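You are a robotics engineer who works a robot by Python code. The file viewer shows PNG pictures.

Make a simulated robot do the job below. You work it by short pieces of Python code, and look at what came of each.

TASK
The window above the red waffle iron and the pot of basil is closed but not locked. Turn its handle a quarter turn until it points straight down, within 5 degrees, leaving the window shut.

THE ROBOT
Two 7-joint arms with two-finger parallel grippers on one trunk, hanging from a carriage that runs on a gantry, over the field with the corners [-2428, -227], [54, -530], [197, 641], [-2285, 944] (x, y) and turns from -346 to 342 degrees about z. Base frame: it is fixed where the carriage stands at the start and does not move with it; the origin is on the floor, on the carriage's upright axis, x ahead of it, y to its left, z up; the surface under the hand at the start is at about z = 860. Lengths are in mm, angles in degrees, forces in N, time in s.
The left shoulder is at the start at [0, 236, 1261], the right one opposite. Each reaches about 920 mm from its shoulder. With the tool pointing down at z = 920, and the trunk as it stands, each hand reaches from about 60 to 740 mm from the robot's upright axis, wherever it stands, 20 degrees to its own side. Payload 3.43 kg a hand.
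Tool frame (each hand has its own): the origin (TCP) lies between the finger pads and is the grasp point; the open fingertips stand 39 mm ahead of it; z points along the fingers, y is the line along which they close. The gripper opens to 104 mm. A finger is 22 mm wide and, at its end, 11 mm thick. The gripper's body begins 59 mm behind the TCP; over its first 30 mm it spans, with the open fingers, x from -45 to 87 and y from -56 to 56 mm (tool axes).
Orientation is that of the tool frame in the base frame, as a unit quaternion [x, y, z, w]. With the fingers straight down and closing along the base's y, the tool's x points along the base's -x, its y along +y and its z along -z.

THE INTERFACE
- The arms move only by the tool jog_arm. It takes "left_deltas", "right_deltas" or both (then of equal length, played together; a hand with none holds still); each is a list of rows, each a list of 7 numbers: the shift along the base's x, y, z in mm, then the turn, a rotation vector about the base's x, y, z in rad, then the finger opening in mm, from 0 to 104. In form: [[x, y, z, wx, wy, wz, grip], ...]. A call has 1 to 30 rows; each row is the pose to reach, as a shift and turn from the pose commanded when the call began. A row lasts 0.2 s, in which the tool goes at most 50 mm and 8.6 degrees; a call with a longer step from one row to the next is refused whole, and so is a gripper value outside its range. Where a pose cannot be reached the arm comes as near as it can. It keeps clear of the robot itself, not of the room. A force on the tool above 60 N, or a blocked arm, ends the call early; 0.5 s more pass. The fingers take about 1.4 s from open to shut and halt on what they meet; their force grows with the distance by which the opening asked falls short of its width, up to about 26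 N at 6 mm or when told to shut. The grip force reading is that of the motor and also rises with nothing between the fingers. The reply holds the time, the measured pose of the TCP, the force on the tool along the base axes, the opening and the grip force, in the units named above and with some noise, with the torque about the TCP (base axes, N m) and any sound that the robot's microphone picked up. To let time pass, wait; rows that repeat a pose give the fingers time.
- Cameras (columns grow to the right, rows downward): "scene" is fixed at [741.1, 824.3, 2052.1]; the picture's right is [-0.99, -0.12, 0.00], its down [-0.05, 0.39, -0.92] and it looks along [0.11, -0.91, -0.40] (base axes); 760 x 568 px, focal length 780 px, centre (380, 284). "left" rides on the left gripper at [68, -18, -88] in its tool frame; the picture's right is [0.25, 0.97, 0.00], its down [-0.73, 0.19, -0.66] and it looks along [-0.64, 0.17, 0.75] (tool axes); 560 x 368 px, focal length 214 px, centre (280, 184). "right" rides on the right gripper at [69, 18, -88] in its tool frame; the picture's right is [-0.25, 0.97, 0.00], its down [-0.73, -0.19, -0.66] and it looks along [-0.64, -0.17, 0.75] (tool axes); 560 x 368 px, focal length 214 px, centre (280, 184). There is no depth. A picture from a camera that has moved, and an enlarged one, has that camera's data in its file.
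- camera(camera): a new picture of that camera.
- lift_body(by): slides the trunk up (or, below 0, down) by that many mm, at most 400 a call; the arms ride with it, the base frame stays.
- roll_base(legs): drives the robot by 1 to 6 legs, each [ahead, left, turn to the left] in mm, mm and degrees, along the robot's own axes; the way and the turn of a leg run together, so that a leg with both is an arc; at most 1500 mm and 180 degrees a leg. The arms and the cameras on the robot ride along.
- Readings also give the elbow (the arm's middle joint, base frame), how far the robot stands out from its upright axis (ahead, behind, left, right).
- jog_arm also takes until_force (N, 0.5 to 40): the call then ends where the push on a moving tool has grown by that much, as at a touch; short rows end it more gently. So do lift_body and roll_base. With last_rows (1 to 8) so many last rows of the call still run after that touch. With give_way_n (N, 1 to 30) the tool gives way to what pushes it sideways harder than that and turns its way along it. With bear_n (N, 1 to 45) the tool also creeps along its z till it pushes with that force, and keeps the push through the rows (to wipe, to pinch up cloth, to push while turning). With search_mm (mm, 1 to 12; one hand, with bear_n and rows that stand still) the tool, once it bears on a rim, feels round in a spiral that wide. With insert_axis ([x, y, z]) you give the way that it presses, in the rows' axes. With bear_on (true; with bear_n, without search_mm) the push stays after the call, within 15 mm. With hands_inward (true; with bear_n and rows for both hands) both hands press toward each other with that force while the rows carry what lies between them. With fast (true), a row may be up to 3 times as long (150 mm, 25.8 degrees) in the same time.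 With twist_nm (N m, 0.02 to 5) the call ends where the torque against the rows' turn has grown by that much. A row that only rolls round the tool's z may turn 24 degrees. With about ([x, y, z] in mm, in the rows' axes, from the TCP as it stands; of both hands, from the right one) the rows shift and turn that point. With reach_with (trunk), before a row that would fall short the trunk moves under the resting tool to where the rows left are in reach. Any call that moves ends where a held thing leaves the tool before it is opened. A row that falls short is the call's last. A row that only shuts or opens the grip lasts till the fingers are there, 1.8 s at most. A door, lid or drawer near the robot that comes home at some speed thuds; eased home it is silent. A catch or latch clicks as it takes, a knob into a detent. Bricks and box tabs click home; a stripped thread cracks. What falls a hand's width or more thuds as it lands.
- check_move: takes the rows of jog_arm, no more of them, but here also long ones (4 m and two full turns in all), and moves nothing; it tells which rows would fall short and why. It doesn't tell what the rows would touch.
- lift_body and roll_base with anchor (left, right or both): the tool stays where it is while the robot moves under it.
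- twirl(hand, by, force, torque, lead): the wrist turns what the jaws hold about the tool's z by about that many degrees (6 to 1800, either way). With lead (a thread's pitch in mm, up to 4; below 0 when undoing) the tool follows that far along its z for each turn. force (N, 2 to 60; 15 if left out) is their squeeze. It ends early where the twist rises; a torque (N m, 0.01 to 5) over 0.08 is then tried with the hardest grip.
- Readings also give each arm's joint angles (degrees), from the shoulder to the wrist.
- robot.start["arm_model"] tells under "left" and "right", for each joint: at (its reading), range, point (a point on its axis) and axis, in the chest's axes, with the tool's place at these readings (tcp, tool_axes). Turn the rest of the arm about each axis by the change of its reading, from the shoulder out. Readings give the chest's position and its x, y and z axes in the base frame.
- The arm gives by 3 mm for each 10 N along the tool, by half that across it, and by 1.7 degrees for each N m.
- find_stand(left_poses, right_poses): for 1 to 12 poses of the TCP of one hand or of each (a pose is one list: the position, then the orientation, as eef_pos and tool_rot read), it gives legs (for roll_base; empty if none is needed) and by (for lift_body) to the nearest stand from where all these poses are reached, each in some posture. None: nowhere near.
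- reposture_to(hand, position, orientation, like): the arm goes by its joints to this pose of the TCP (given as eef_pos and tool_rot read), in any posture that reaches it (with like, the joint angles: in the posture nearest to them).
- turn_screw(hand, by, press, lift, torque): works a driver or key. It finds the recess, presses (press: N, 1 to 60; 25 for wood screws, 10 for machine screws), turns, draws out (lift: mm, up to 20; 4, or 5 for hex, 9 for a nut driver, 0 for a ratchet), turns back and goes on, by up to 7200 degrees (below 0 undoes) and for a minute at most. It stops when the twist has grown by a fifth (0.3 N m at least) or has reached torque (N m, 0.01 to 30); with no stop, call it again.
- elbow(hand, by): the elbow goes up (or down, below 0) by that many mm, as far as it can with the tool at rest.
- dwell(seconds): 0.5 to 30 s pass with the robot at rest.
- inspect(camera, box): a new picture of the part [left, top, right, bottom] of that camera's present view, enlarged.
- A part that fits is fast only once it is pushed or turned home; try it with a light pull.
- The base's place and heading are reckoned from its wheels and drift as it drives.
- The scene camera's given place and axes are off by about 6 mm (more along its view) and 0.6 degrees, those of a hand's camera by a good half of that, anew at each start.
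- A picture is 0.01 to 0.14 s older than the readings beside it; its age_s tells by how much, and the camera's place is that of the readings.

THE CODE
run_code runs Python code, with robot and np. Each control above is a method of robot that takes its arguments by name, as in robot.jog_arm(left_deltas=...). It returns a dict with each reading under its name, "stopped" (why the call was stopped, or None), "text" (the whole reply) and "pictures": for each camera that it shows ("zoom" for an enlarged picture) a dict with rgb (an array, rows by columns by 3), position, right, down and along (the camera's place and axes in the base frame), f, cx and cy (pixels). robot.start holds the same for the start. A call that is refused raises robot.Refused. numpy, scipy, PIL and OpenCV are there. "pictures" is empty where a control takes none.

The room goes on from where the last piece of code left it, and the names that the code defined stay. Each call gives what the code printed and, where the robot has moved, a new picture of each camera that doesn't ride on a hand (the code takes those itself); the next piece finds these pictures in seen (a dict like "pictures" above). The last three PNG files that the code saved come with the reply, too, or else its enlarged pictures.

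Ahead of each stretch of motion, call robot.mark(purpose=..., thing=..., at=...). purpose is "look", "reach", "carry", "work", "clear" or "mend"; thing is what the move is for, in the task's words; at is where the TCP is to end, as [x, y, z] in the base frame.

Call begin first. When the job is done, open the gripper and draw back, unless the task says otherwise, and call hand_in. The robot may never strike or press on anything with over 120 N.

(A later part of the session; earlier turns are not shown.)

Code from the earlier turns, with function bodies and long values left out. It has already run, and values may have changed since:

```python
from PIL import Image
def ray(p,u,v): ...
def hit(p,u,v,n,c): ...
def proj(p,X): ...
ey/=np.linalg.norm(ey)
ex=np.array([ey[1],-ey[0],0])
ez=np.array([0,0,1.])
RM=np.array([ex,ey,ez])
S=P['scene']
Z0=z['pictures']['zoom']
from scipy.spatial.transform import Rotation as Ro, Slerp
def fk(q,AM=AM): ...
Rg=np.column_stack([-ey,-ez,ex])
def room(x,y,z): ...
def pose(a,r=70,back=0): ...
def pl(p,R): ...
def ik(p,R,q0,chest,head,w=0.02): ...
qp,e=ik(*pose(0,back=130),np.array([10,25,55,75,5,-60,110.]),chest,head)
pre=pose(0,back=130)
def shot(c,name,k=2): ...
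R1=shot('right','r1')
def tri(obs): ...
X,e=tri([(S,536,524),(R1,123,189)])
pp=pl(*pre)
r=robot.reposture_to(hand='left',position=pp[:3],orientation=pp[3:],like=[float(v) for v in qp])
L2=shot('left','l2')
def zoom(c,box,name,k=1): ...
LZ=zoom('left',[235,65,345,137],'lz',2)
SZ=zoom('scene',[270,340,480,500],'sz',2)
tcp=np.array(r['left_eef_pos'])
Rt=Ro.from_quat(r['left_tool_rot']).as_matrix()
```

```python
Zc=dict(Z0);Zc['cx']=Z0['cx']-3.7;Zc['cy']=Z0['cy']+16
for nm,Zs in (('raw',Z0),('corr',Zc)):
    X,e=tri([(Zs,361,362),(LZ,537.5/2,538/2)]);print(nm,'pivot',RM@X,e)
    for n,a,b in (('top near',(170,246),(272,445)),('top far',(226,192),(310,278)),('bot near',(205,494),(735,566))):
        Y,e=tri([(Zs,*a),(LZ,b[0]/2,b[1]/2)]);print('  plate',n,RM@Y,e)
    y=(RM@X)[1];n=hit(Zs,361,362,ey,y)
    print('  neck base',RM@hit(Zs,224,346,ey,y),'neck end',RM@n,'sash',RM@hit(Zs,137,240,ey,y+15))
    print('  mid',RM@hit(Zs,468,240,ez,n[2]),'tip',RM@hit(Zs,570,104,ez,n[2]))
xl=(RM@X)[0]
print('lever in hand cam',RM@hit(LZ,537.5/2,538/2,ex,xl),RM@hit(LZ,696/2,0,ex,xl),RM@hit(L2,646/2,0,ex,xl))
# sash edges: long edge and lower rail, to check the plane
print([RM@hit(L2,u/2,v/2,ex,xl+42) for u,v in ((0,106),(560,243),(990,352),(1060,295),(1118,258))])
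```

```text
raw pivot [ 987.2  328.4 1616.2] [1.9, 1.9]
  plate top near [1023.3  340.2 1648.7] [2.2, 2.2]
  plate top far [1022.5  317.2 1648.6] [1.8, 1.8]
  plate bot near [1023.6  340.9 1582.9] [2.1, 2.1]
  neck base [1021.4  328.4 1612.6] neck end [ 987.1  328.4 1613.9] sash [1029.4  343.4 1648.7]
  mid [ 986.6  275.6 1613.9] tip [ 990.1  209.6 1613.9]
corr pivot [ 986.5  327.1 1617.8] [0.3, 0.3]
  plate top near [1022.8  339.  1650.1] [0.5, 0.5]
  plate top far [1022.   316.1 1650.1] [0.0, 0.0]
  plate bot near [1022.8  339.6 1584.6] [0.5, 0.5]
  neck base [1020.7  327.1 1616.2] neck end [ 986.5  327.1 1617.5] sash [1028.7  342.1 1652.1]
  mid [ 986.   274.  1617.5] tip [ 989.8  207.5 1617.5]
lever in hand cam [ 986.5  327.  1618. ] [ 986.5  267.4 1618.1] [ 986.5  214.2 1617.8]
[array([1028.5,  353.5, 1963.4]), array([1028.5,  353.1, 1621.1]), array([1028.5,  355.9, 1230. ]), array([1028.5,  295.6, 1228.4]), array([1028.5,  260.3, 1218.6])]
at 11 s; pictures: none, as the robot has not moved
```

```python
PIV=room(986.5,327.1,1618)
cmd=pre[0].copy()
tgt=room(955,257.1,1618)
d=RM@(tgt-cmd);rows=[];N=9
sm=lambda s:(lambda t:t*t*(3-2*t))(min(max(s,0),1))
for i in range(1,N+1):
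    s=i/N
    v=room(d[0]*sm(s),d[1]*sm(s/0.7),d[2]*sm(s/0.7))
    rows.append([*map(float,v),0,0,0,44])
print(robot.check_move(left_deltas=rows)['text'])
robot.mark(purpose='reach',thing='window handle',at=[float(v) for v in tgt])
r=robot.jog_arm(left_deltas=rows);print(r['text']);cmd=tgt.copy()
L3=shot('left','l3')
SZ3=zoom('scene',[110,330,320,490],'sz3',2)
tcp=np.array(r['left_eef_pos']);Rt=Ro.from_quat(r['left_tool_rot']).as_matrix();print(RM@tcp)
h=r['left_opening']/2
for a in ([-11,h,39],[-11,-h,39],[-11,-h,49]):
    print(a,proj(SZ3,tcp+Rt@a)*2+[-6,26])
```

```text
every row is in reach
time_s: 12.8
left_eef_pos: [979.4, 139.1, 1617.4]
left_tool_rot: [-0.468, 0.531, -0.529, 0.468]
left_force: [0.5, 0.2, 0.7]
left_moment: [0.02, 0.01, 0.02]
left_opening: 43.8
left_grasp_force: 0.1
left_joint angles: [7.3, 41.7, 58.8, 30.1, -2.9, -48.7, 114.5]
left_elbow: [470.2, 259.7, 1401.6]
right_eef_pos: [551.6, -221.2, 1199.4]
right_tool_rot: [0.215, 0.977, 0.0, 0.0]
right_force: [0.3, 0.5, -0.2]
right_moment: [-0.03, 0.0, 0.0]
right_opening: 104.0
right_grasp_force: 0.0
right_joint angles: [-10.8, 10.0, 58.5, 49.3, 106.7, 163.0, 117.5]
right_elbow: [211.3, -138.0, 1270.2]
left joints allow a turn about the tool's z of: [290.0, -50.0]
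trunk travel left (down, up): [-628.0, 12.0]
robot x, y, heading: [126.7, 126.0, -25.0]
stands out: [800.0, 94.0, 396.0, 319.0]
chest position: [124.1, 124.2, 1454.9]
chest axes: [[0.9073, -0.4204, 0.0], [0.4204, 0.9073, 0.0], [0.0, 0.0, 1.0]]
[ 955.3  256.8 1617.4]
[-11, 21.9, 39] [636.  629.6]
[-11, -21.9, 39] [608.2 375.1]
[-11, -21.9, 49] [546.  366.8]
at 13 s; pictures: scene, l3.png, sz3.png
```

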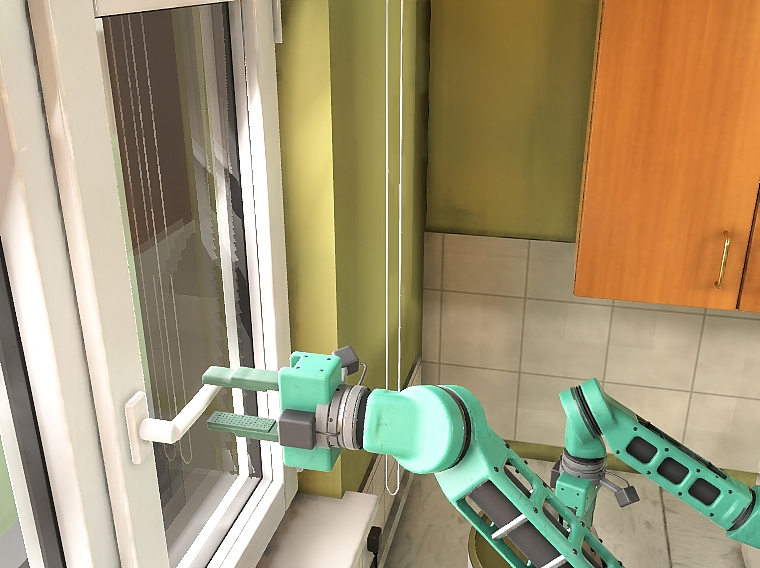

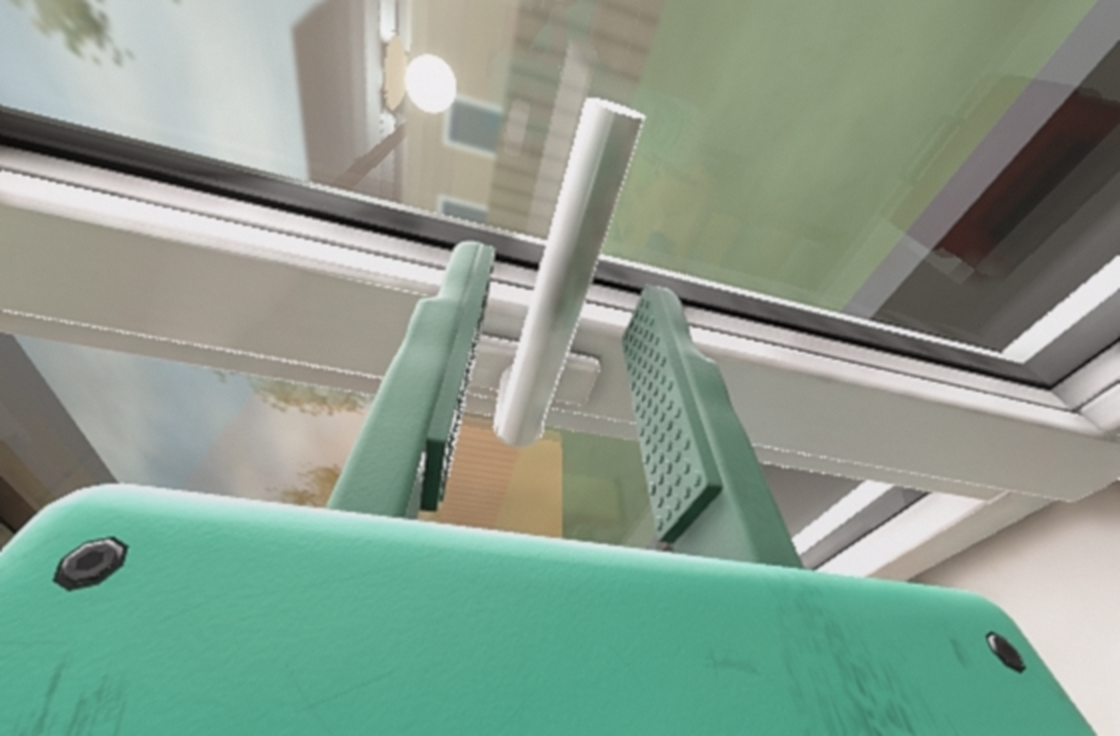

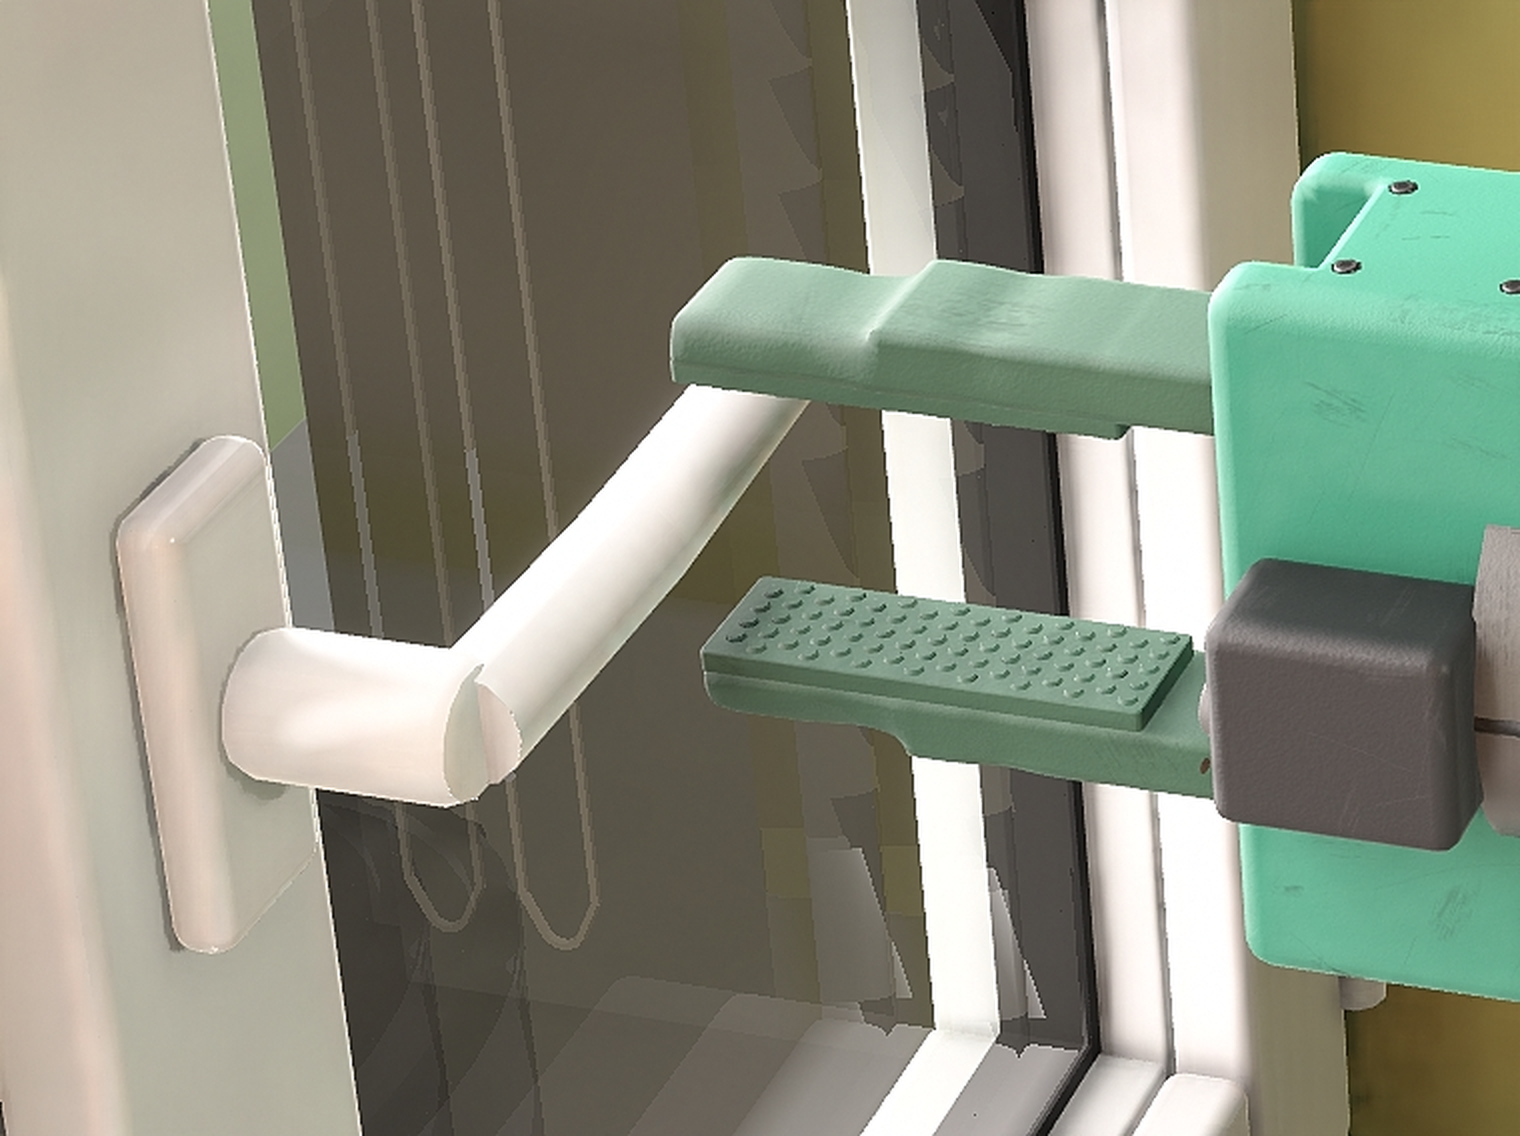

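```python
LZ3=zoom('left',[210,160,320,232],'lz3',2)
print('pred pivot',proj(LZ3,PIV)*2,'pred tip',proj(L3,room(989.8,207.5,1617.8))*2)
print('tips',Rt.T@(hit(SZ3,(702+6)/2,(652-26)/2,ey,256.8+11)-tcp),Rt.T@(hit(SZ3,(673+6)/2,(381-26)/2,ey,256.8+11)-tcp))
print('lever',[RM@hit(L3,u/2,v/2,ex,987) for u,v in ((614,108),(570,260),(520,420))])
```

```text
pred pivot [500.6 564.3] pred tip [610.3 116.4]
tips [-11.   24.2  28.4] [-11.1 -22.4  28.5]
lever [array([ 987. ,  205.2, 1617.9]), array([ 987. ,  246.5, 1617.6]), array([ 987. ,  321. , 1618.5])]
at 13 s; pictures: lz3.png
```

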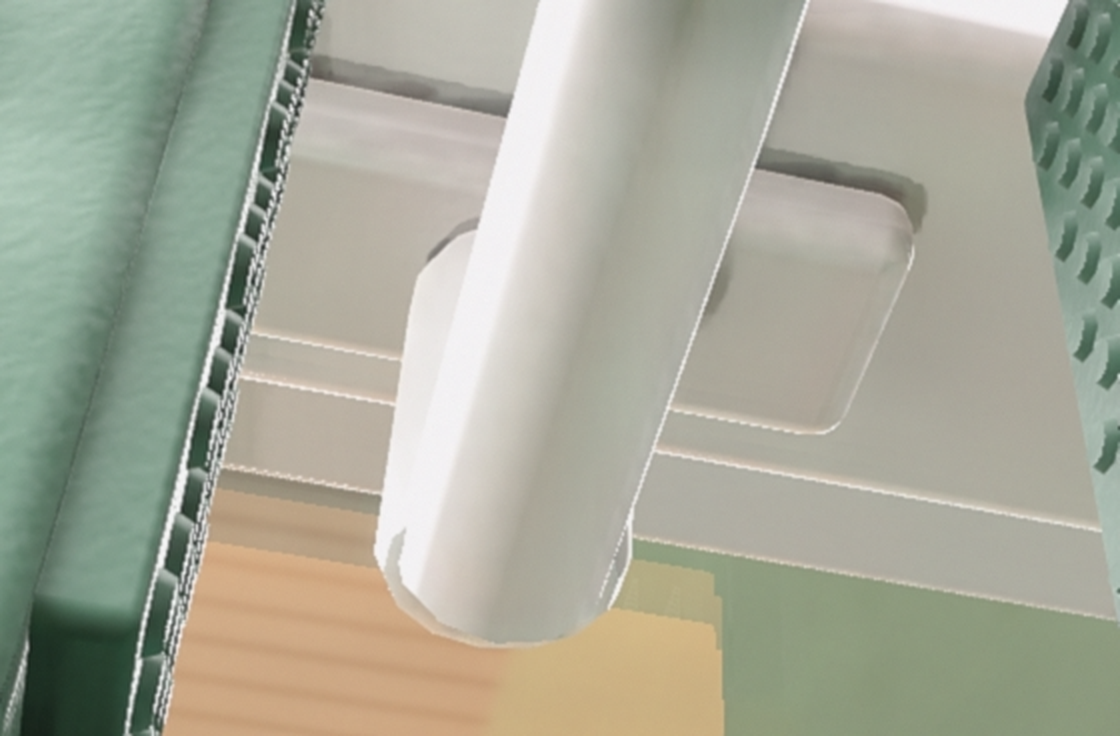

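```python
tgt=room(984,257.1,1618.2);d=tgt-cmd
rows=[[*map(float,d*s),0,0,0,g] for s,g in ((.35,38),(.75,32),(1,28),(1,0),(1,0))]
robot.mark(purpose='reach',thing='window handle',at=[float(v) for v in tgt])
r=robot.jog_arm(left_deltas=rows);print(r['text']);cmd=tgt.copy()
L4=shot('left','l4');SZ4=zoom('scene',[110,330,320,490],'sz4',1)
tcp=np.array(r['left_eef_pos']);print(RM@tcp)
ab=PIV-tcp
def arc(a):
    Q=Ro.from_rotvec(ex*np.radians(a));return [*map(float,ab-Q.apply(ab)),*map(float,Q.as_rotvec()),0]
print(robot.check_move(left_deltas=[arc(a) for a in range(5,96,5)])['text'])
```

```text
time_s: 15.0
left_eef_pos: [1009.2, 136.2, 1617.3]
left_tool_rot: [-0.468, 0.53, -0.53, 0.468]
left_force: [-0.4, -0.6, -0.3]
left_mean force: [0.49, -0.14, -0.05]
left_moment: [0.08, -0.03, -0.21]
left_opening: 17.0
left_grasp_force: 26.0
left_joint angles: [7.8, 50.3, 51.6, 25.1, -4.6, -44.3, 114.3]
left_elbow: [484.7, 258.2, 1421.7]
right_eef_pos: [551.7, -221.2, 1199.5]
right_tool_rot: [0.215, 0.977, 0.0, 0.0]
right_force: [-0.1, -0.1, 0.5]
right_mean force: [-0.03, -0.17, -0.42]
right_moment: [-0.03, 0.0, -0.02]
right_opening: 104.0
right_grasp_force: 0.1
right_joint angles: [-10.8, 10.0, 58.5, 49.3, 106.7, 163.0, 117.5]
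right_elbow: [211.3, -138.0, 1270.2]
left joints allow a turn about the tool's z of: [290.0, -50.0]
trunk travel left (down, up): [-628.0, 12.0]
robot x, y, heading: [126.7, 126.0, -25.0]
stands out: [823.0, 94.0, 406.0, 319.0]
chest position: [124.1, 124.2, 1454.9]
chest axes: [[0.9073, -0.4205, 0.0], [0.4205, 0.9073, 0.0], [0.0, 0.0, 1.0]]
[ 985.2  257.5 1617.3]
every row is in reach
at 15 s; pictures: scene, l4.png, sz4.png
```

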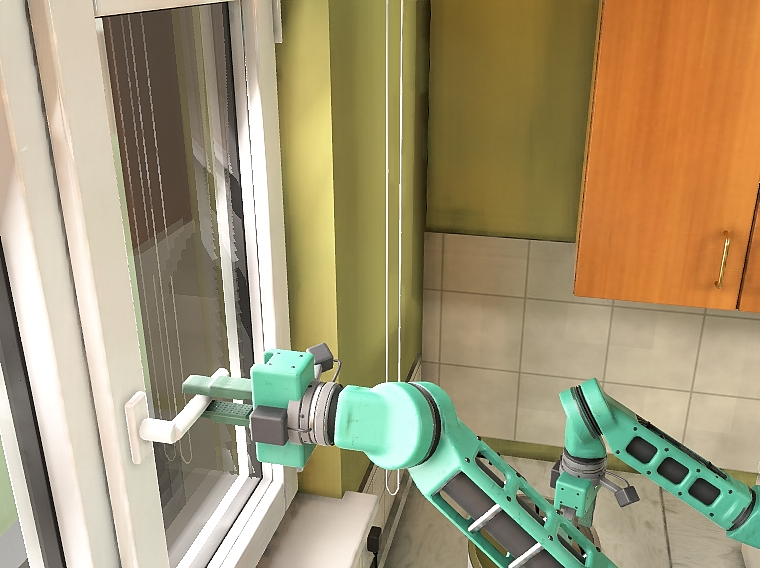

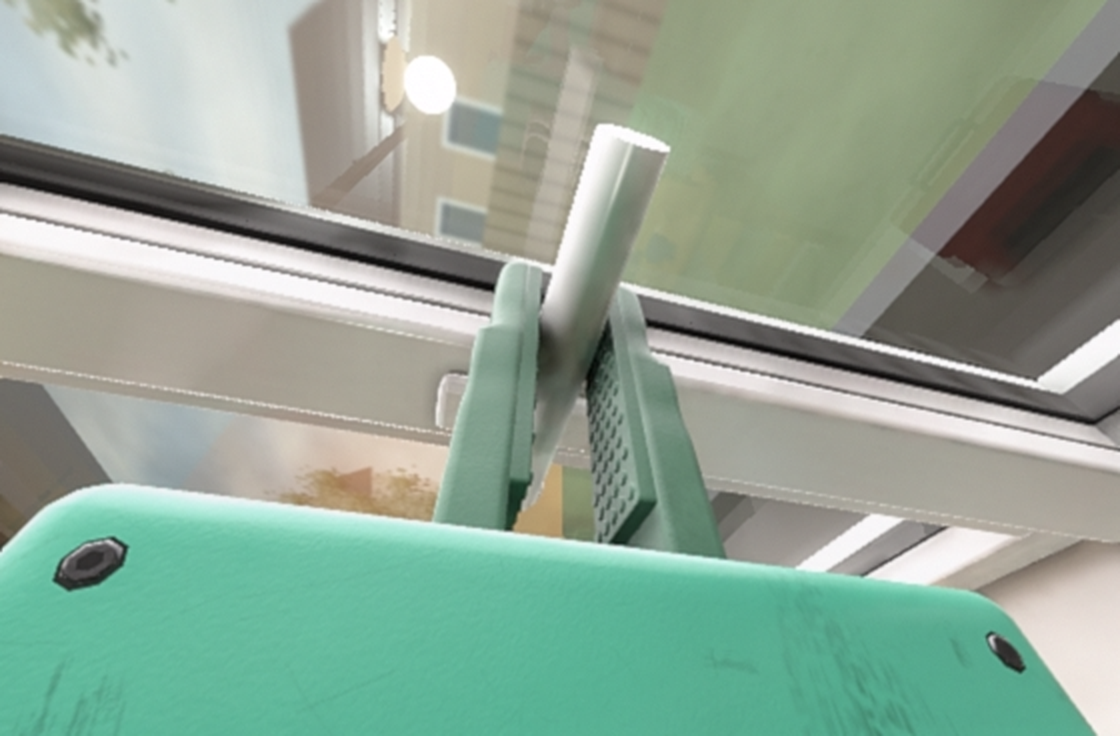

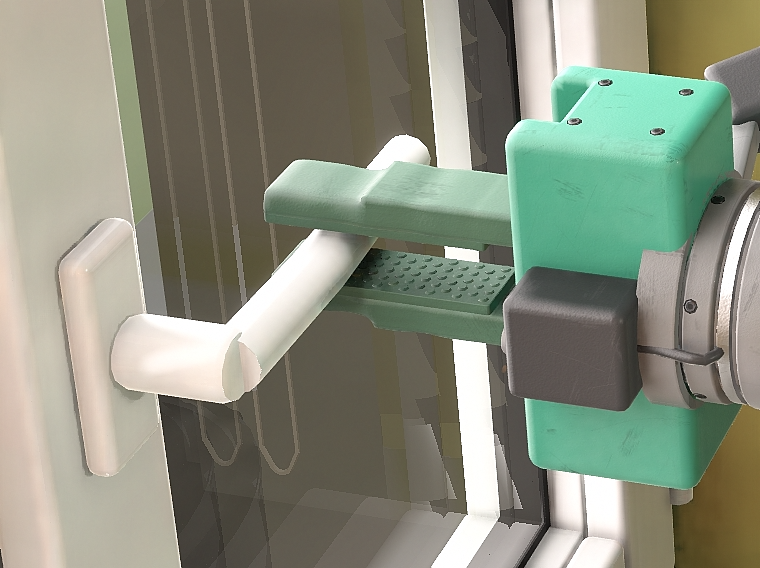

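```python
ab=room(0,70,0)
end=cmd+np.array(arc(90)[:3])
robot.mark(purpose='work',thing='window handle',at=[float(v) for v in end])
r=robot.jog_arm(left_deltas=[arc(a) for a in range(5,91,5)],until_force=35);print(r['text'])
def ang(r):
    R=Ro.from_quat(r['left_tool_rot']).as_matrix();return np.degrees(RM@Ro.from_matrix(R@Rg.T).as_rotvec())
print(RM@np.array(r['left_eef_pos']),ang(r),RM@np.array(r['left_force']))
L5=shot('left','l5');SZ5=zoom('scene',[80,380,330,568],'sz5',2)
```

```text
time_s: 17.8
left_eef_pos: [1003.8, 144.1, 1598.1]
left_tool_rot: [-0.267, 0.639, -0.368, 0.621]
left_force: [0.8, -1.3, 0.3]
left_moment: [-0.6, 0.06, 0.0]
left_opening: 25.5
left_grasp_force: 25.3
left_joint angles: [8.7, 43.5, 54.4, 28.4, -3.9, -40.4, 75.2]
left_elbow: [476.9, 266.1, 1394.8]
right_eef_pos: [552.5, -220.6, 1202.0]
right_tool_rot: [0.214, 0.977, -0.001, 0.001]
right_force: [0.0, -0.6, 0.4]
right_moment: [-0.01, -0.01, -0.02]
right_opening: 104.0
right_grasp_force: 0.1
right_joint angles: [-10.8, 10.1, 58.7, 49.1, 106.6, 163.1, 117.4]
right_elbow: [211.3, -136.4, 1276.0]
left joints allow a turn about the tool's z of: [250.0, -100.0]
trunk travel left (down, up): [-629.0, 11.0]
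robot x, y, heading: [126.7, 126.2, -24.9]
stands out: [820.0, 94.0, 421.0, 319.0]
chest position: [124.0, 124.3, 1454.5]
chest axes: [[0.9078, -0.4195, -0.0001], [0.4195, 0.9078, -0.0002], [0.0001, 0.0002, 1.0]]
stopped in row 10 (left hand): the force on the tool changed by as much as was asked; the commanded pose now lies on the row's line, as far along as the tool got
[ 978.9  264.7 1598.1] [36.6 -2.6 -0.2] [ 1.  -1.2  0.3]
at 18 s; pictures: scene, l5.png, sz5.png
```

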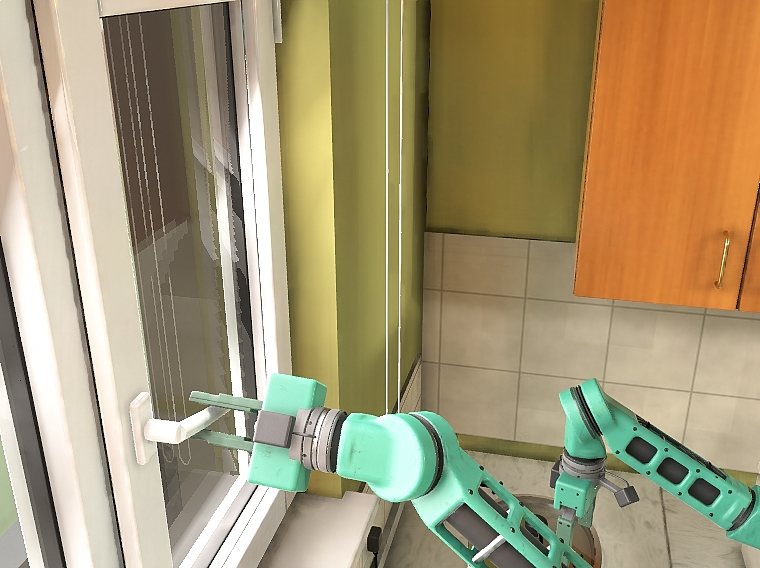

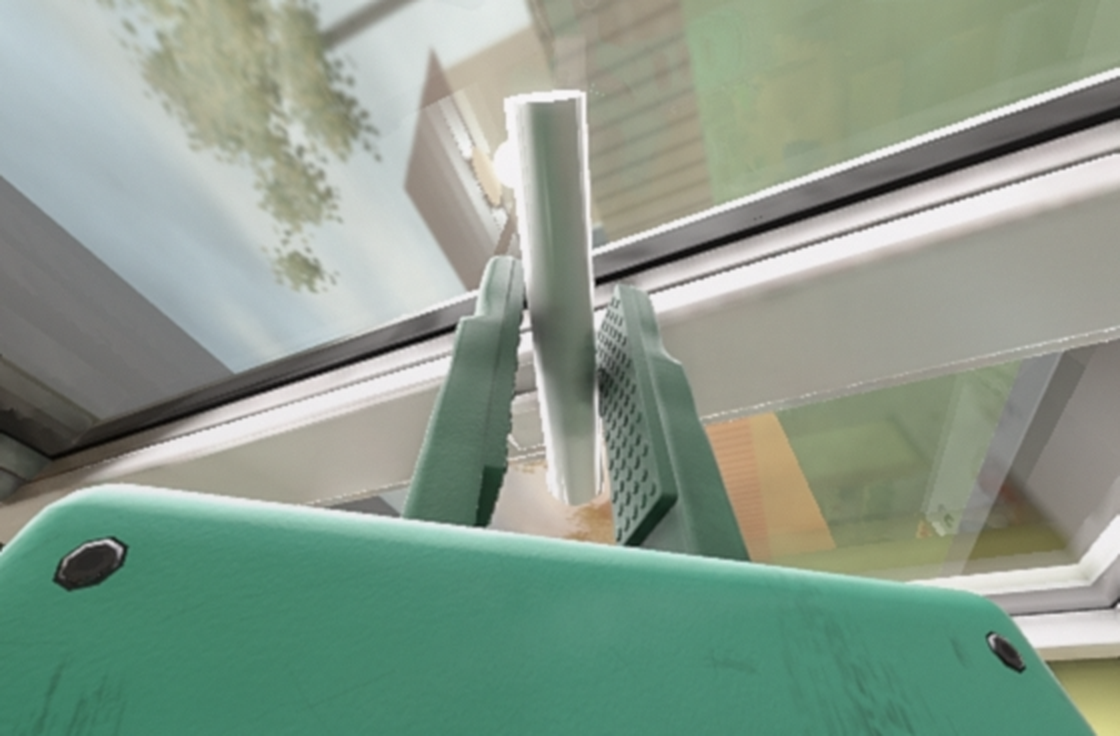

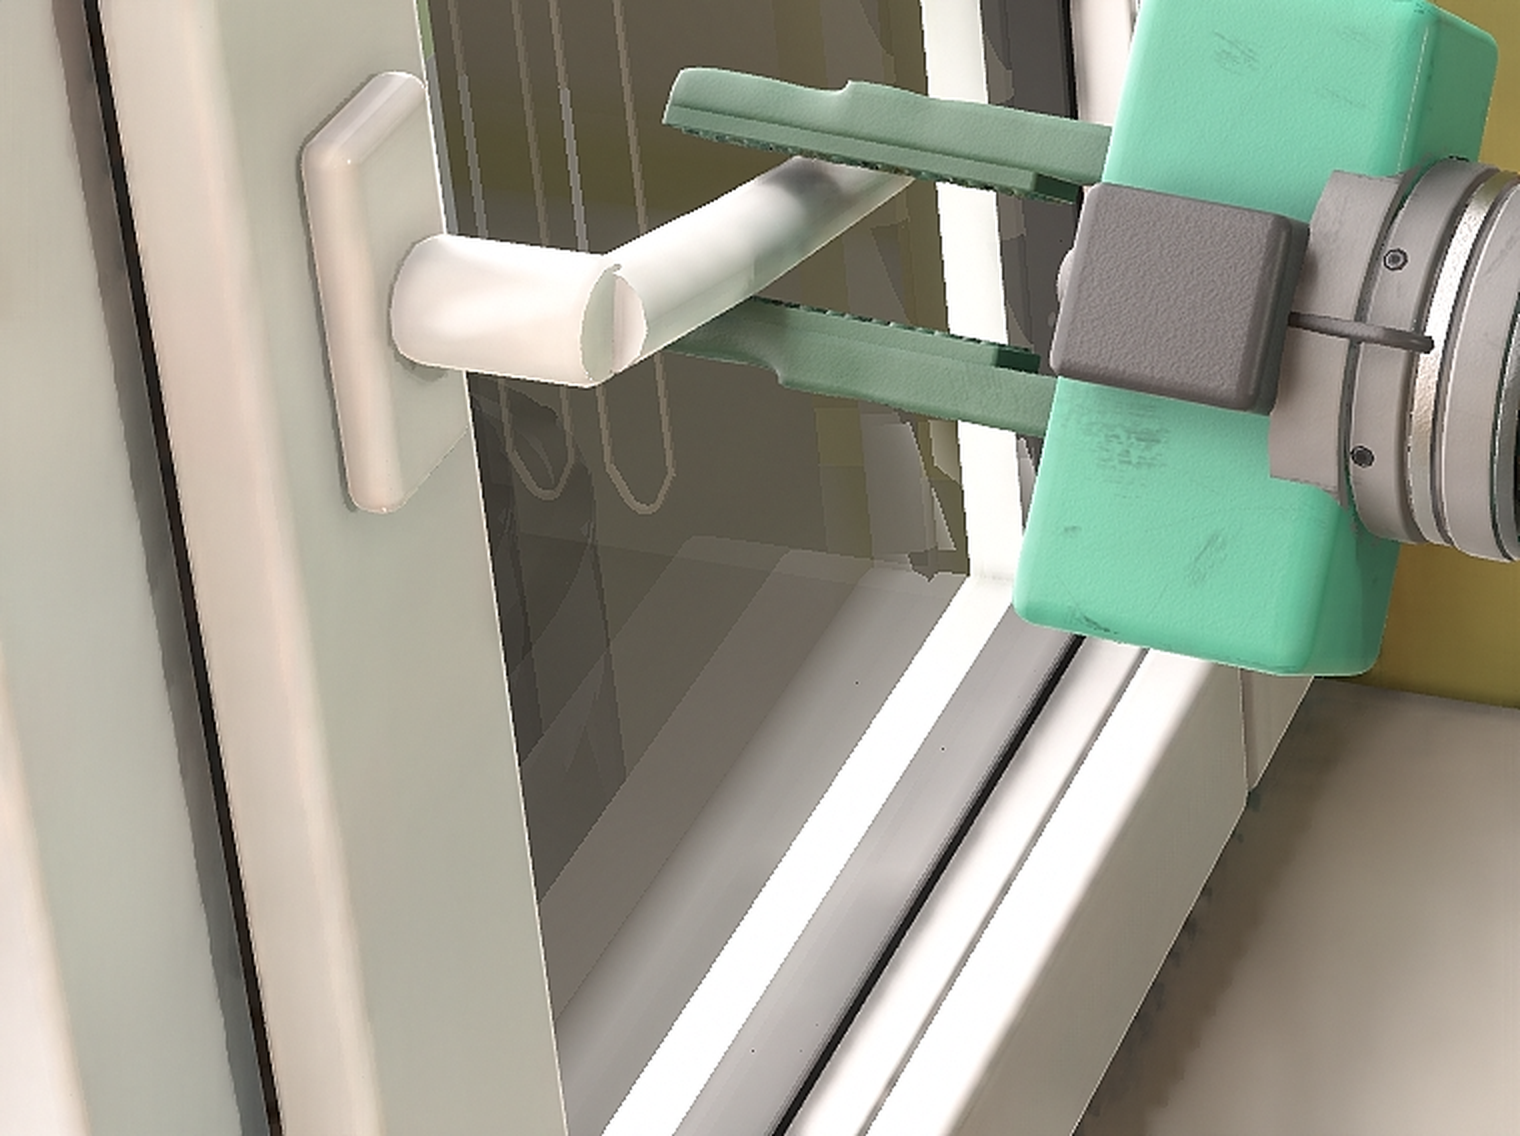

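```python
Z5=zoom('scene',[110,350,250,480],'z5',1)
def corr(Z):
    Zc=dict(Z);k=Z['f']/3409.2;Zc['cx']=Z['cx']-3.7*k;Zc['cy']=Z['cy']+16*k;return Zc
print('neck end',RM@hit(corr(SZ5),615/2,322/2,ey,327.1),'before',RM@hit(corr(SZ3),483/2,733/2,ey,327.1))
print('plate corner',RM@hit(corr(SZ5),350/2,160/2,ey,339),'before',RM@hit(corr(SZ3),172/2,541/2,ey,339))
pts=[RM@hit(L5,u/2,v/2,ex,x) for u,v,x in ((545,97,985),(558,260,983),(575,485,982))];print(pts)
d=pts[0]-pts[2];print('lever angle',np.degrees(np.arctan2(-d[2],-d[1])))
S5=robot.camera(camera='scene')['pictures']['scene']
Image.fromarray(np.hstack([S['rgb'][:,:320],S5['rgb'][:,:320]])).resize((1280,1136),Image.LANCZOS).save('cmp.png')
```

```text
neck end [ 980.7  327.1 1617.9] before [ 986.2  327.1 1617. ]
plate corner [1017.2  339.  1650.3] before [1022.6  339.  1649.8]
[array([ 985. ,  211.7, 1580.1]), array([ 983. ,  242.7, 1590.1]), array([ 982. ,  328.5, 1618.2])]
lever angle 18.0683350259113
at 18 s; pictures: z5.png, cmp.png
```

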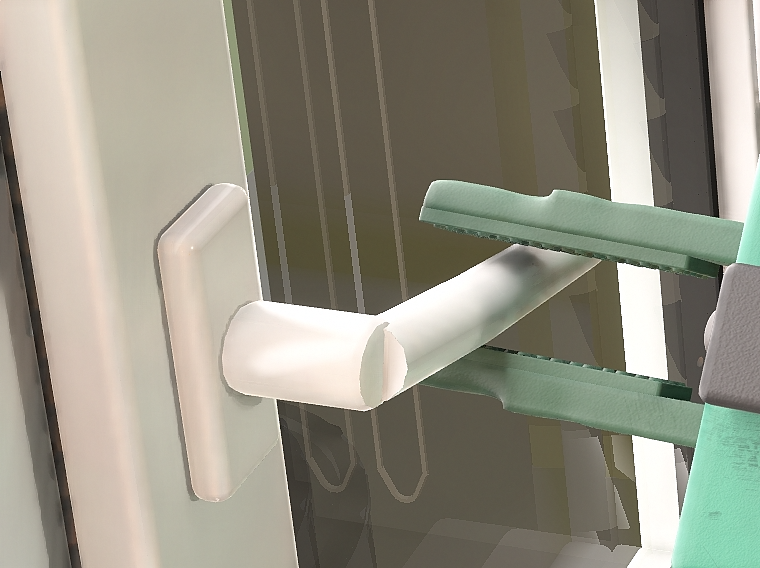

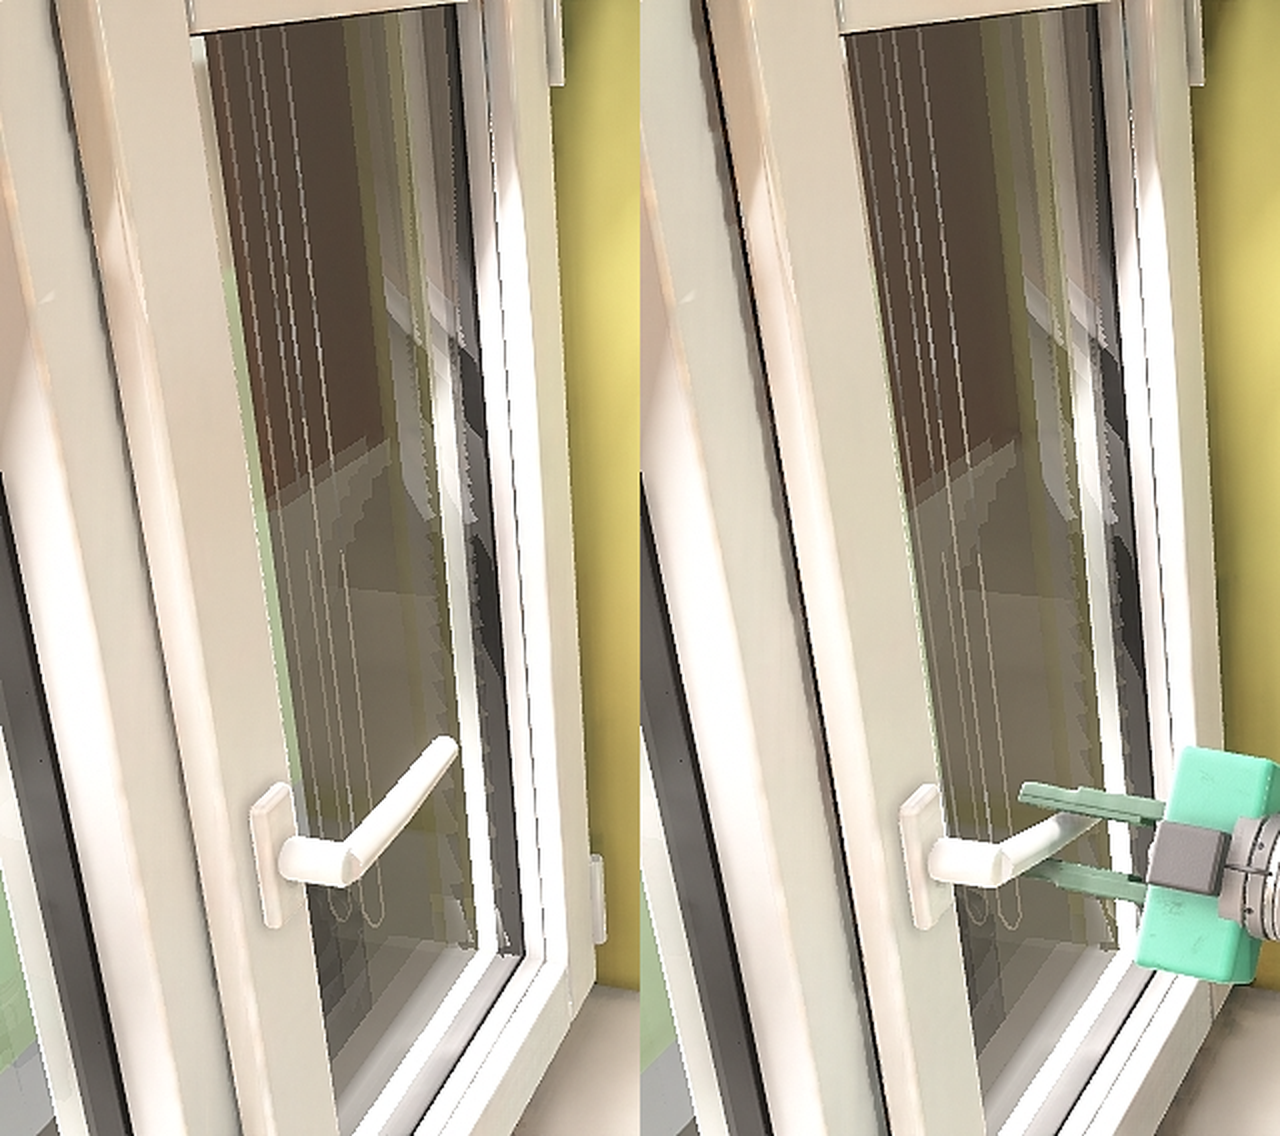

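```python
def gp(a,rad,x):
    Q=Ro.from_rotvec(ex*np.radians(a)).as_matrix()
    return room(x,327.1,1618)+Q@(-ey*rad),Q@Rg
tcp=np.array(r['left_eef_pos']);Rt=Ro.from_rotvec(ex*np.radians(1.0)).as_matrix()@Ro.from_quat(r['left_tool_rot']).as_matrix()
tp,tR=gp(18,95,979)
dp=tp-tcp;dw=Ro.from_matrix(tR@Rt.T).as_rotvec();print(RM@dp,np.degrees(RM@dw))
rows=[[0,0,0,0,0,0,34]]+[[*map(float,dp*s),*map(float,dw*t),34] for s,t in ((.1,.3),(.4,.65),(.8,.9),(1,1))]
robot.mark(purpose='mend',thing='window handle',at=[float(v) for v in tp])
r=robot.jog_arm(left_deltas=rows)
def st(r):
    p=RM@np.array(r['left_eef_pos']);v=p-[0,327.1,1618]
    print('t',r['time_s'],'pos',p,'arc',round(float(np.degrees(np.arctan2(-v[2],-v[1]))),1),'r',round(float(np.hypot(v[1],v[2])),1),'rot',ang(r),'F',RM@np.array(r['left_force']),'M',[round(float(x),2) for x in RM@np.array(r['left_moment'])],'open',r['left_opening'],r['left_grasp_force'],'stop',r['stopped'])
    print(r['text'].split('chest axes')[1].split('\n',1)[-1])
st(r);L6=shot('left','l6')
```

```text
[  0.1 -28.   -9.5] [-19.6   2.5   0.6]
t 20.3 pos [ 978.5  236.1 1589.6] arc 17.3 r 95.4 rot [18.1 -0.1  0.2] F [-0.3  0.8 -0.3] M [0.0, 0.0, 0.0] open 33.7 0.1 stop None
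: [[0.9073, -0.4205, 0.0], [0.4205, 0.9073, 0.0], [0.0, 0.0, 1.0]]
at 20 s; pictures: scene, l6.png
```

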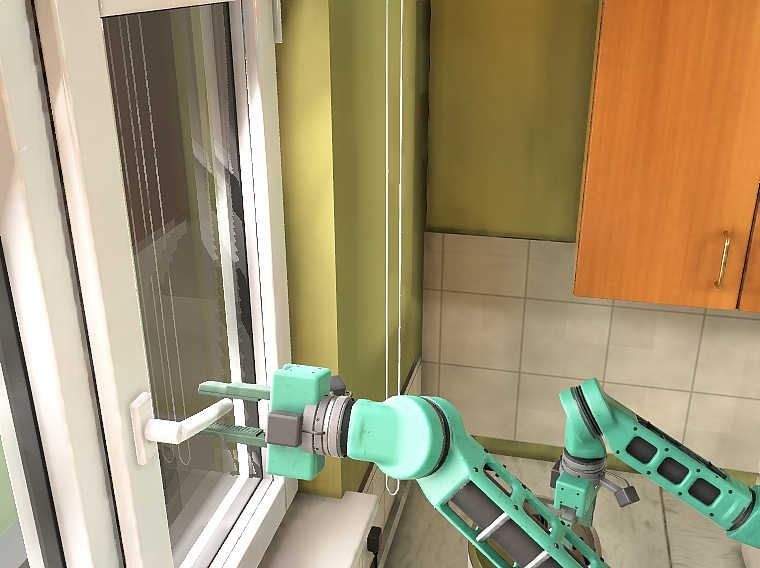

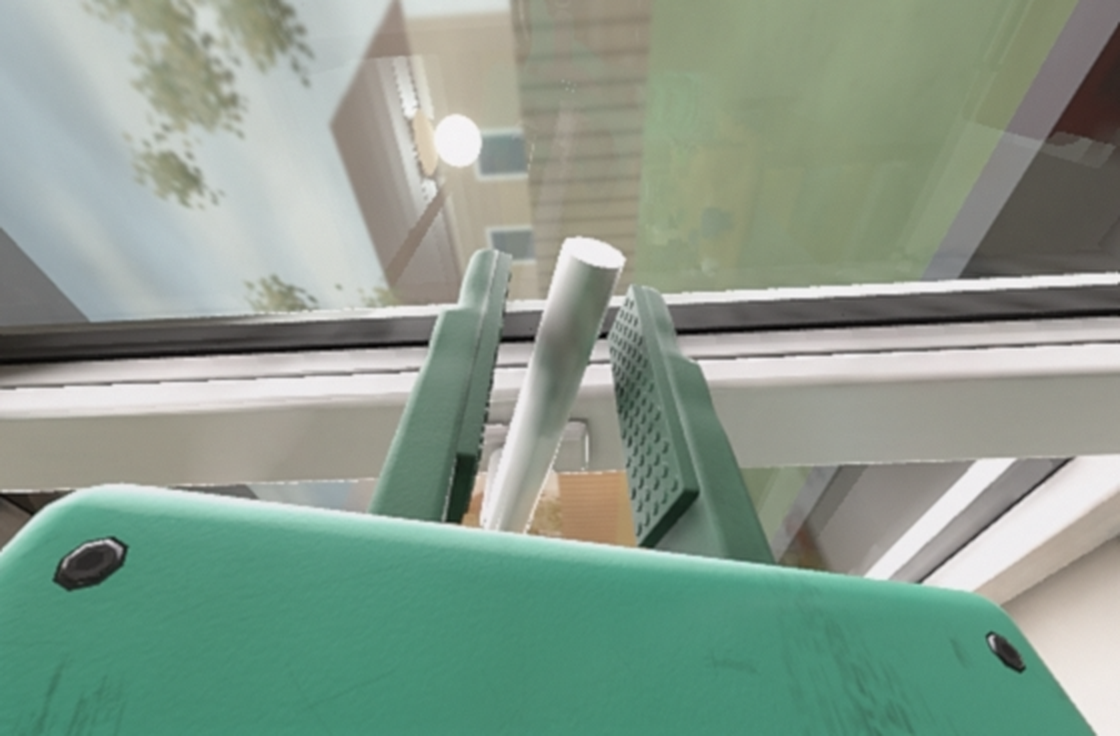

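```python
robot.mark(purpose='mend',thing='window',at=[float(v) for v in gp(18,95,986)[0]])
d=room(1.5,0,-0.5)
r=robot.jog_arm(left_deltas=[[*map(float,d),0,0,0,0],[*map(float,d),0,0,0,0]]);st(r)
r=robot.jog_arm(left_deltas=[[0,0,0,0,0,0,0]]*5,bear_n=20,bear_on=True);st(r)
Z7=zoom('scene',[110,350,250,480],'z7',1);L7=shot('left','l7')
```

```text
t 21.1 pos [ 979.8  236.2 1591.2] arc 16.4 r 94.8 rot [18.  -0.1  0.2] F [ 1.2  0.3 -0.5] M [-0.09, 0.03, 0.03] open 17.1 20.6 stop None
: [[0.9073, -0.4204, 0.0], [0.4204, 0.9073, 0.0], [0.0, 0.0, 1.0]]
t 22.3 pos [ 985.2  236.2 1589. ] arc 17.7 r 95.4 rot [17.7 -0.2  0.1] F [-20.    3.5  -0.5] M [-0.14, 0.01, 0.01] open 17.1 25.8 stop None
: [[0.9074, -0.4203, -0.0015], [0.4203, 0.9074, -0.0003], [0.0015, -0.0003, 1.0]]
at 22 s; pictures: scene, z7.png, l7.png
```

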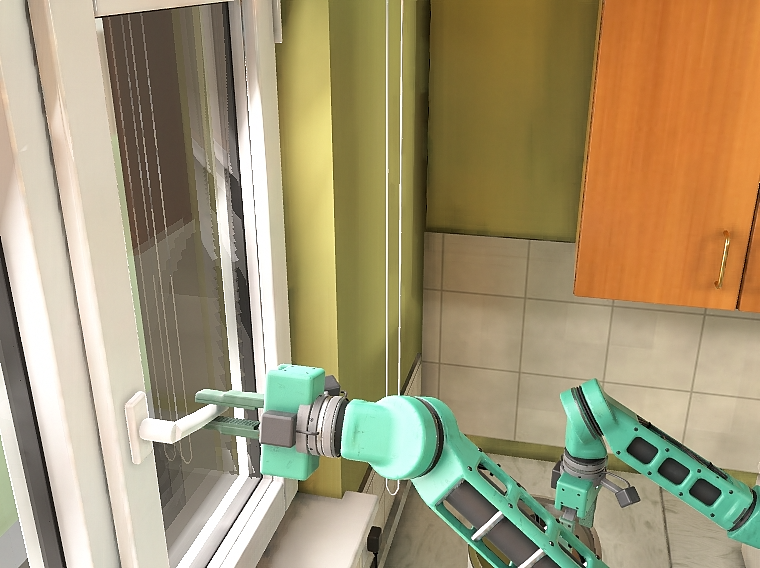

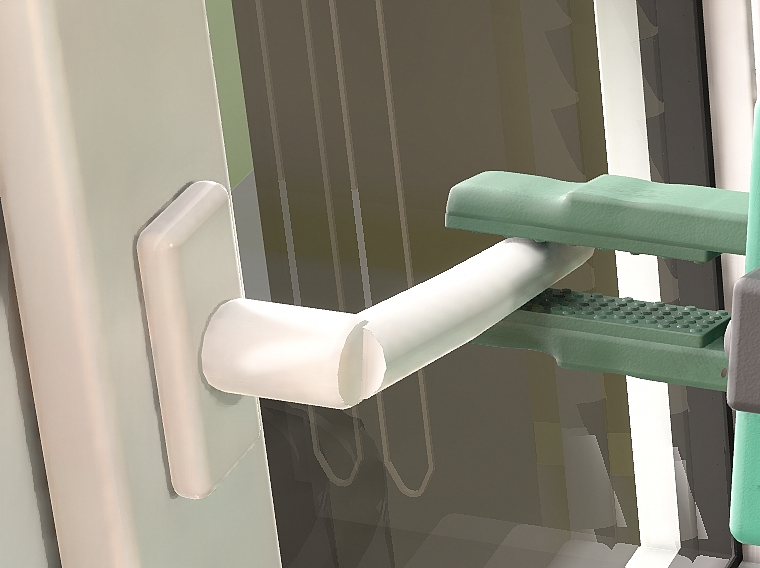

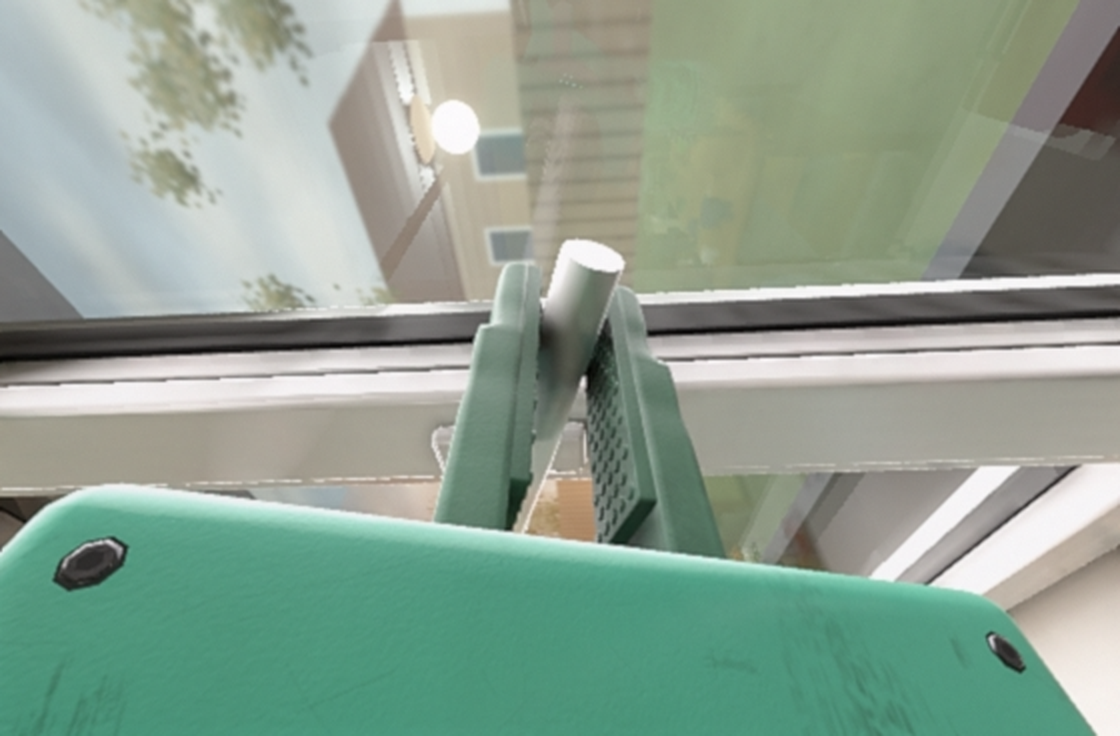

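```python
def turn(a0,a1,step,rad=95,grip=0):
    n=max(1,int(np.ceil(abs(a1-a0)/step)));rows=[]
    for a in np.linspace(a0,a1,n+1)[1:]:
        rows.append([*map(float,gp(a,rad,0)[0]-gp(a0,rad,0)[0]),*map(float,ex*np.radians(a-a0)),grip])
    return rows
robot.mark(purpose='work',thing='window handle',at=[float(v) for v in gp(90,95,985)[0]])
r=robot.jog_arm(left_deltas=turn(18,30,3),bear_n=18,bear_on=True,until_force=38);st(r)
Z8=zoom('scene',[110,350,250,480],'z8',1);L8=shot('left','l8')
```

```text
t 23.5 pos [ 985.4  237.6 1589.5] arc 17.7 r 93.9 rot [27.9 -2.1 -0.4] F [-10.8  -9.5  16.4] M [-0.86, -0.15, -0.2] open 21.4 25.9 stop None
: [[0.907, -0.4211, 0.0011], [0.4211, 0.907, -0.0001], [-0.0009, 0.0005, 1.0]]
at 24 s; pictures: scene, z8.png, l8.png
```

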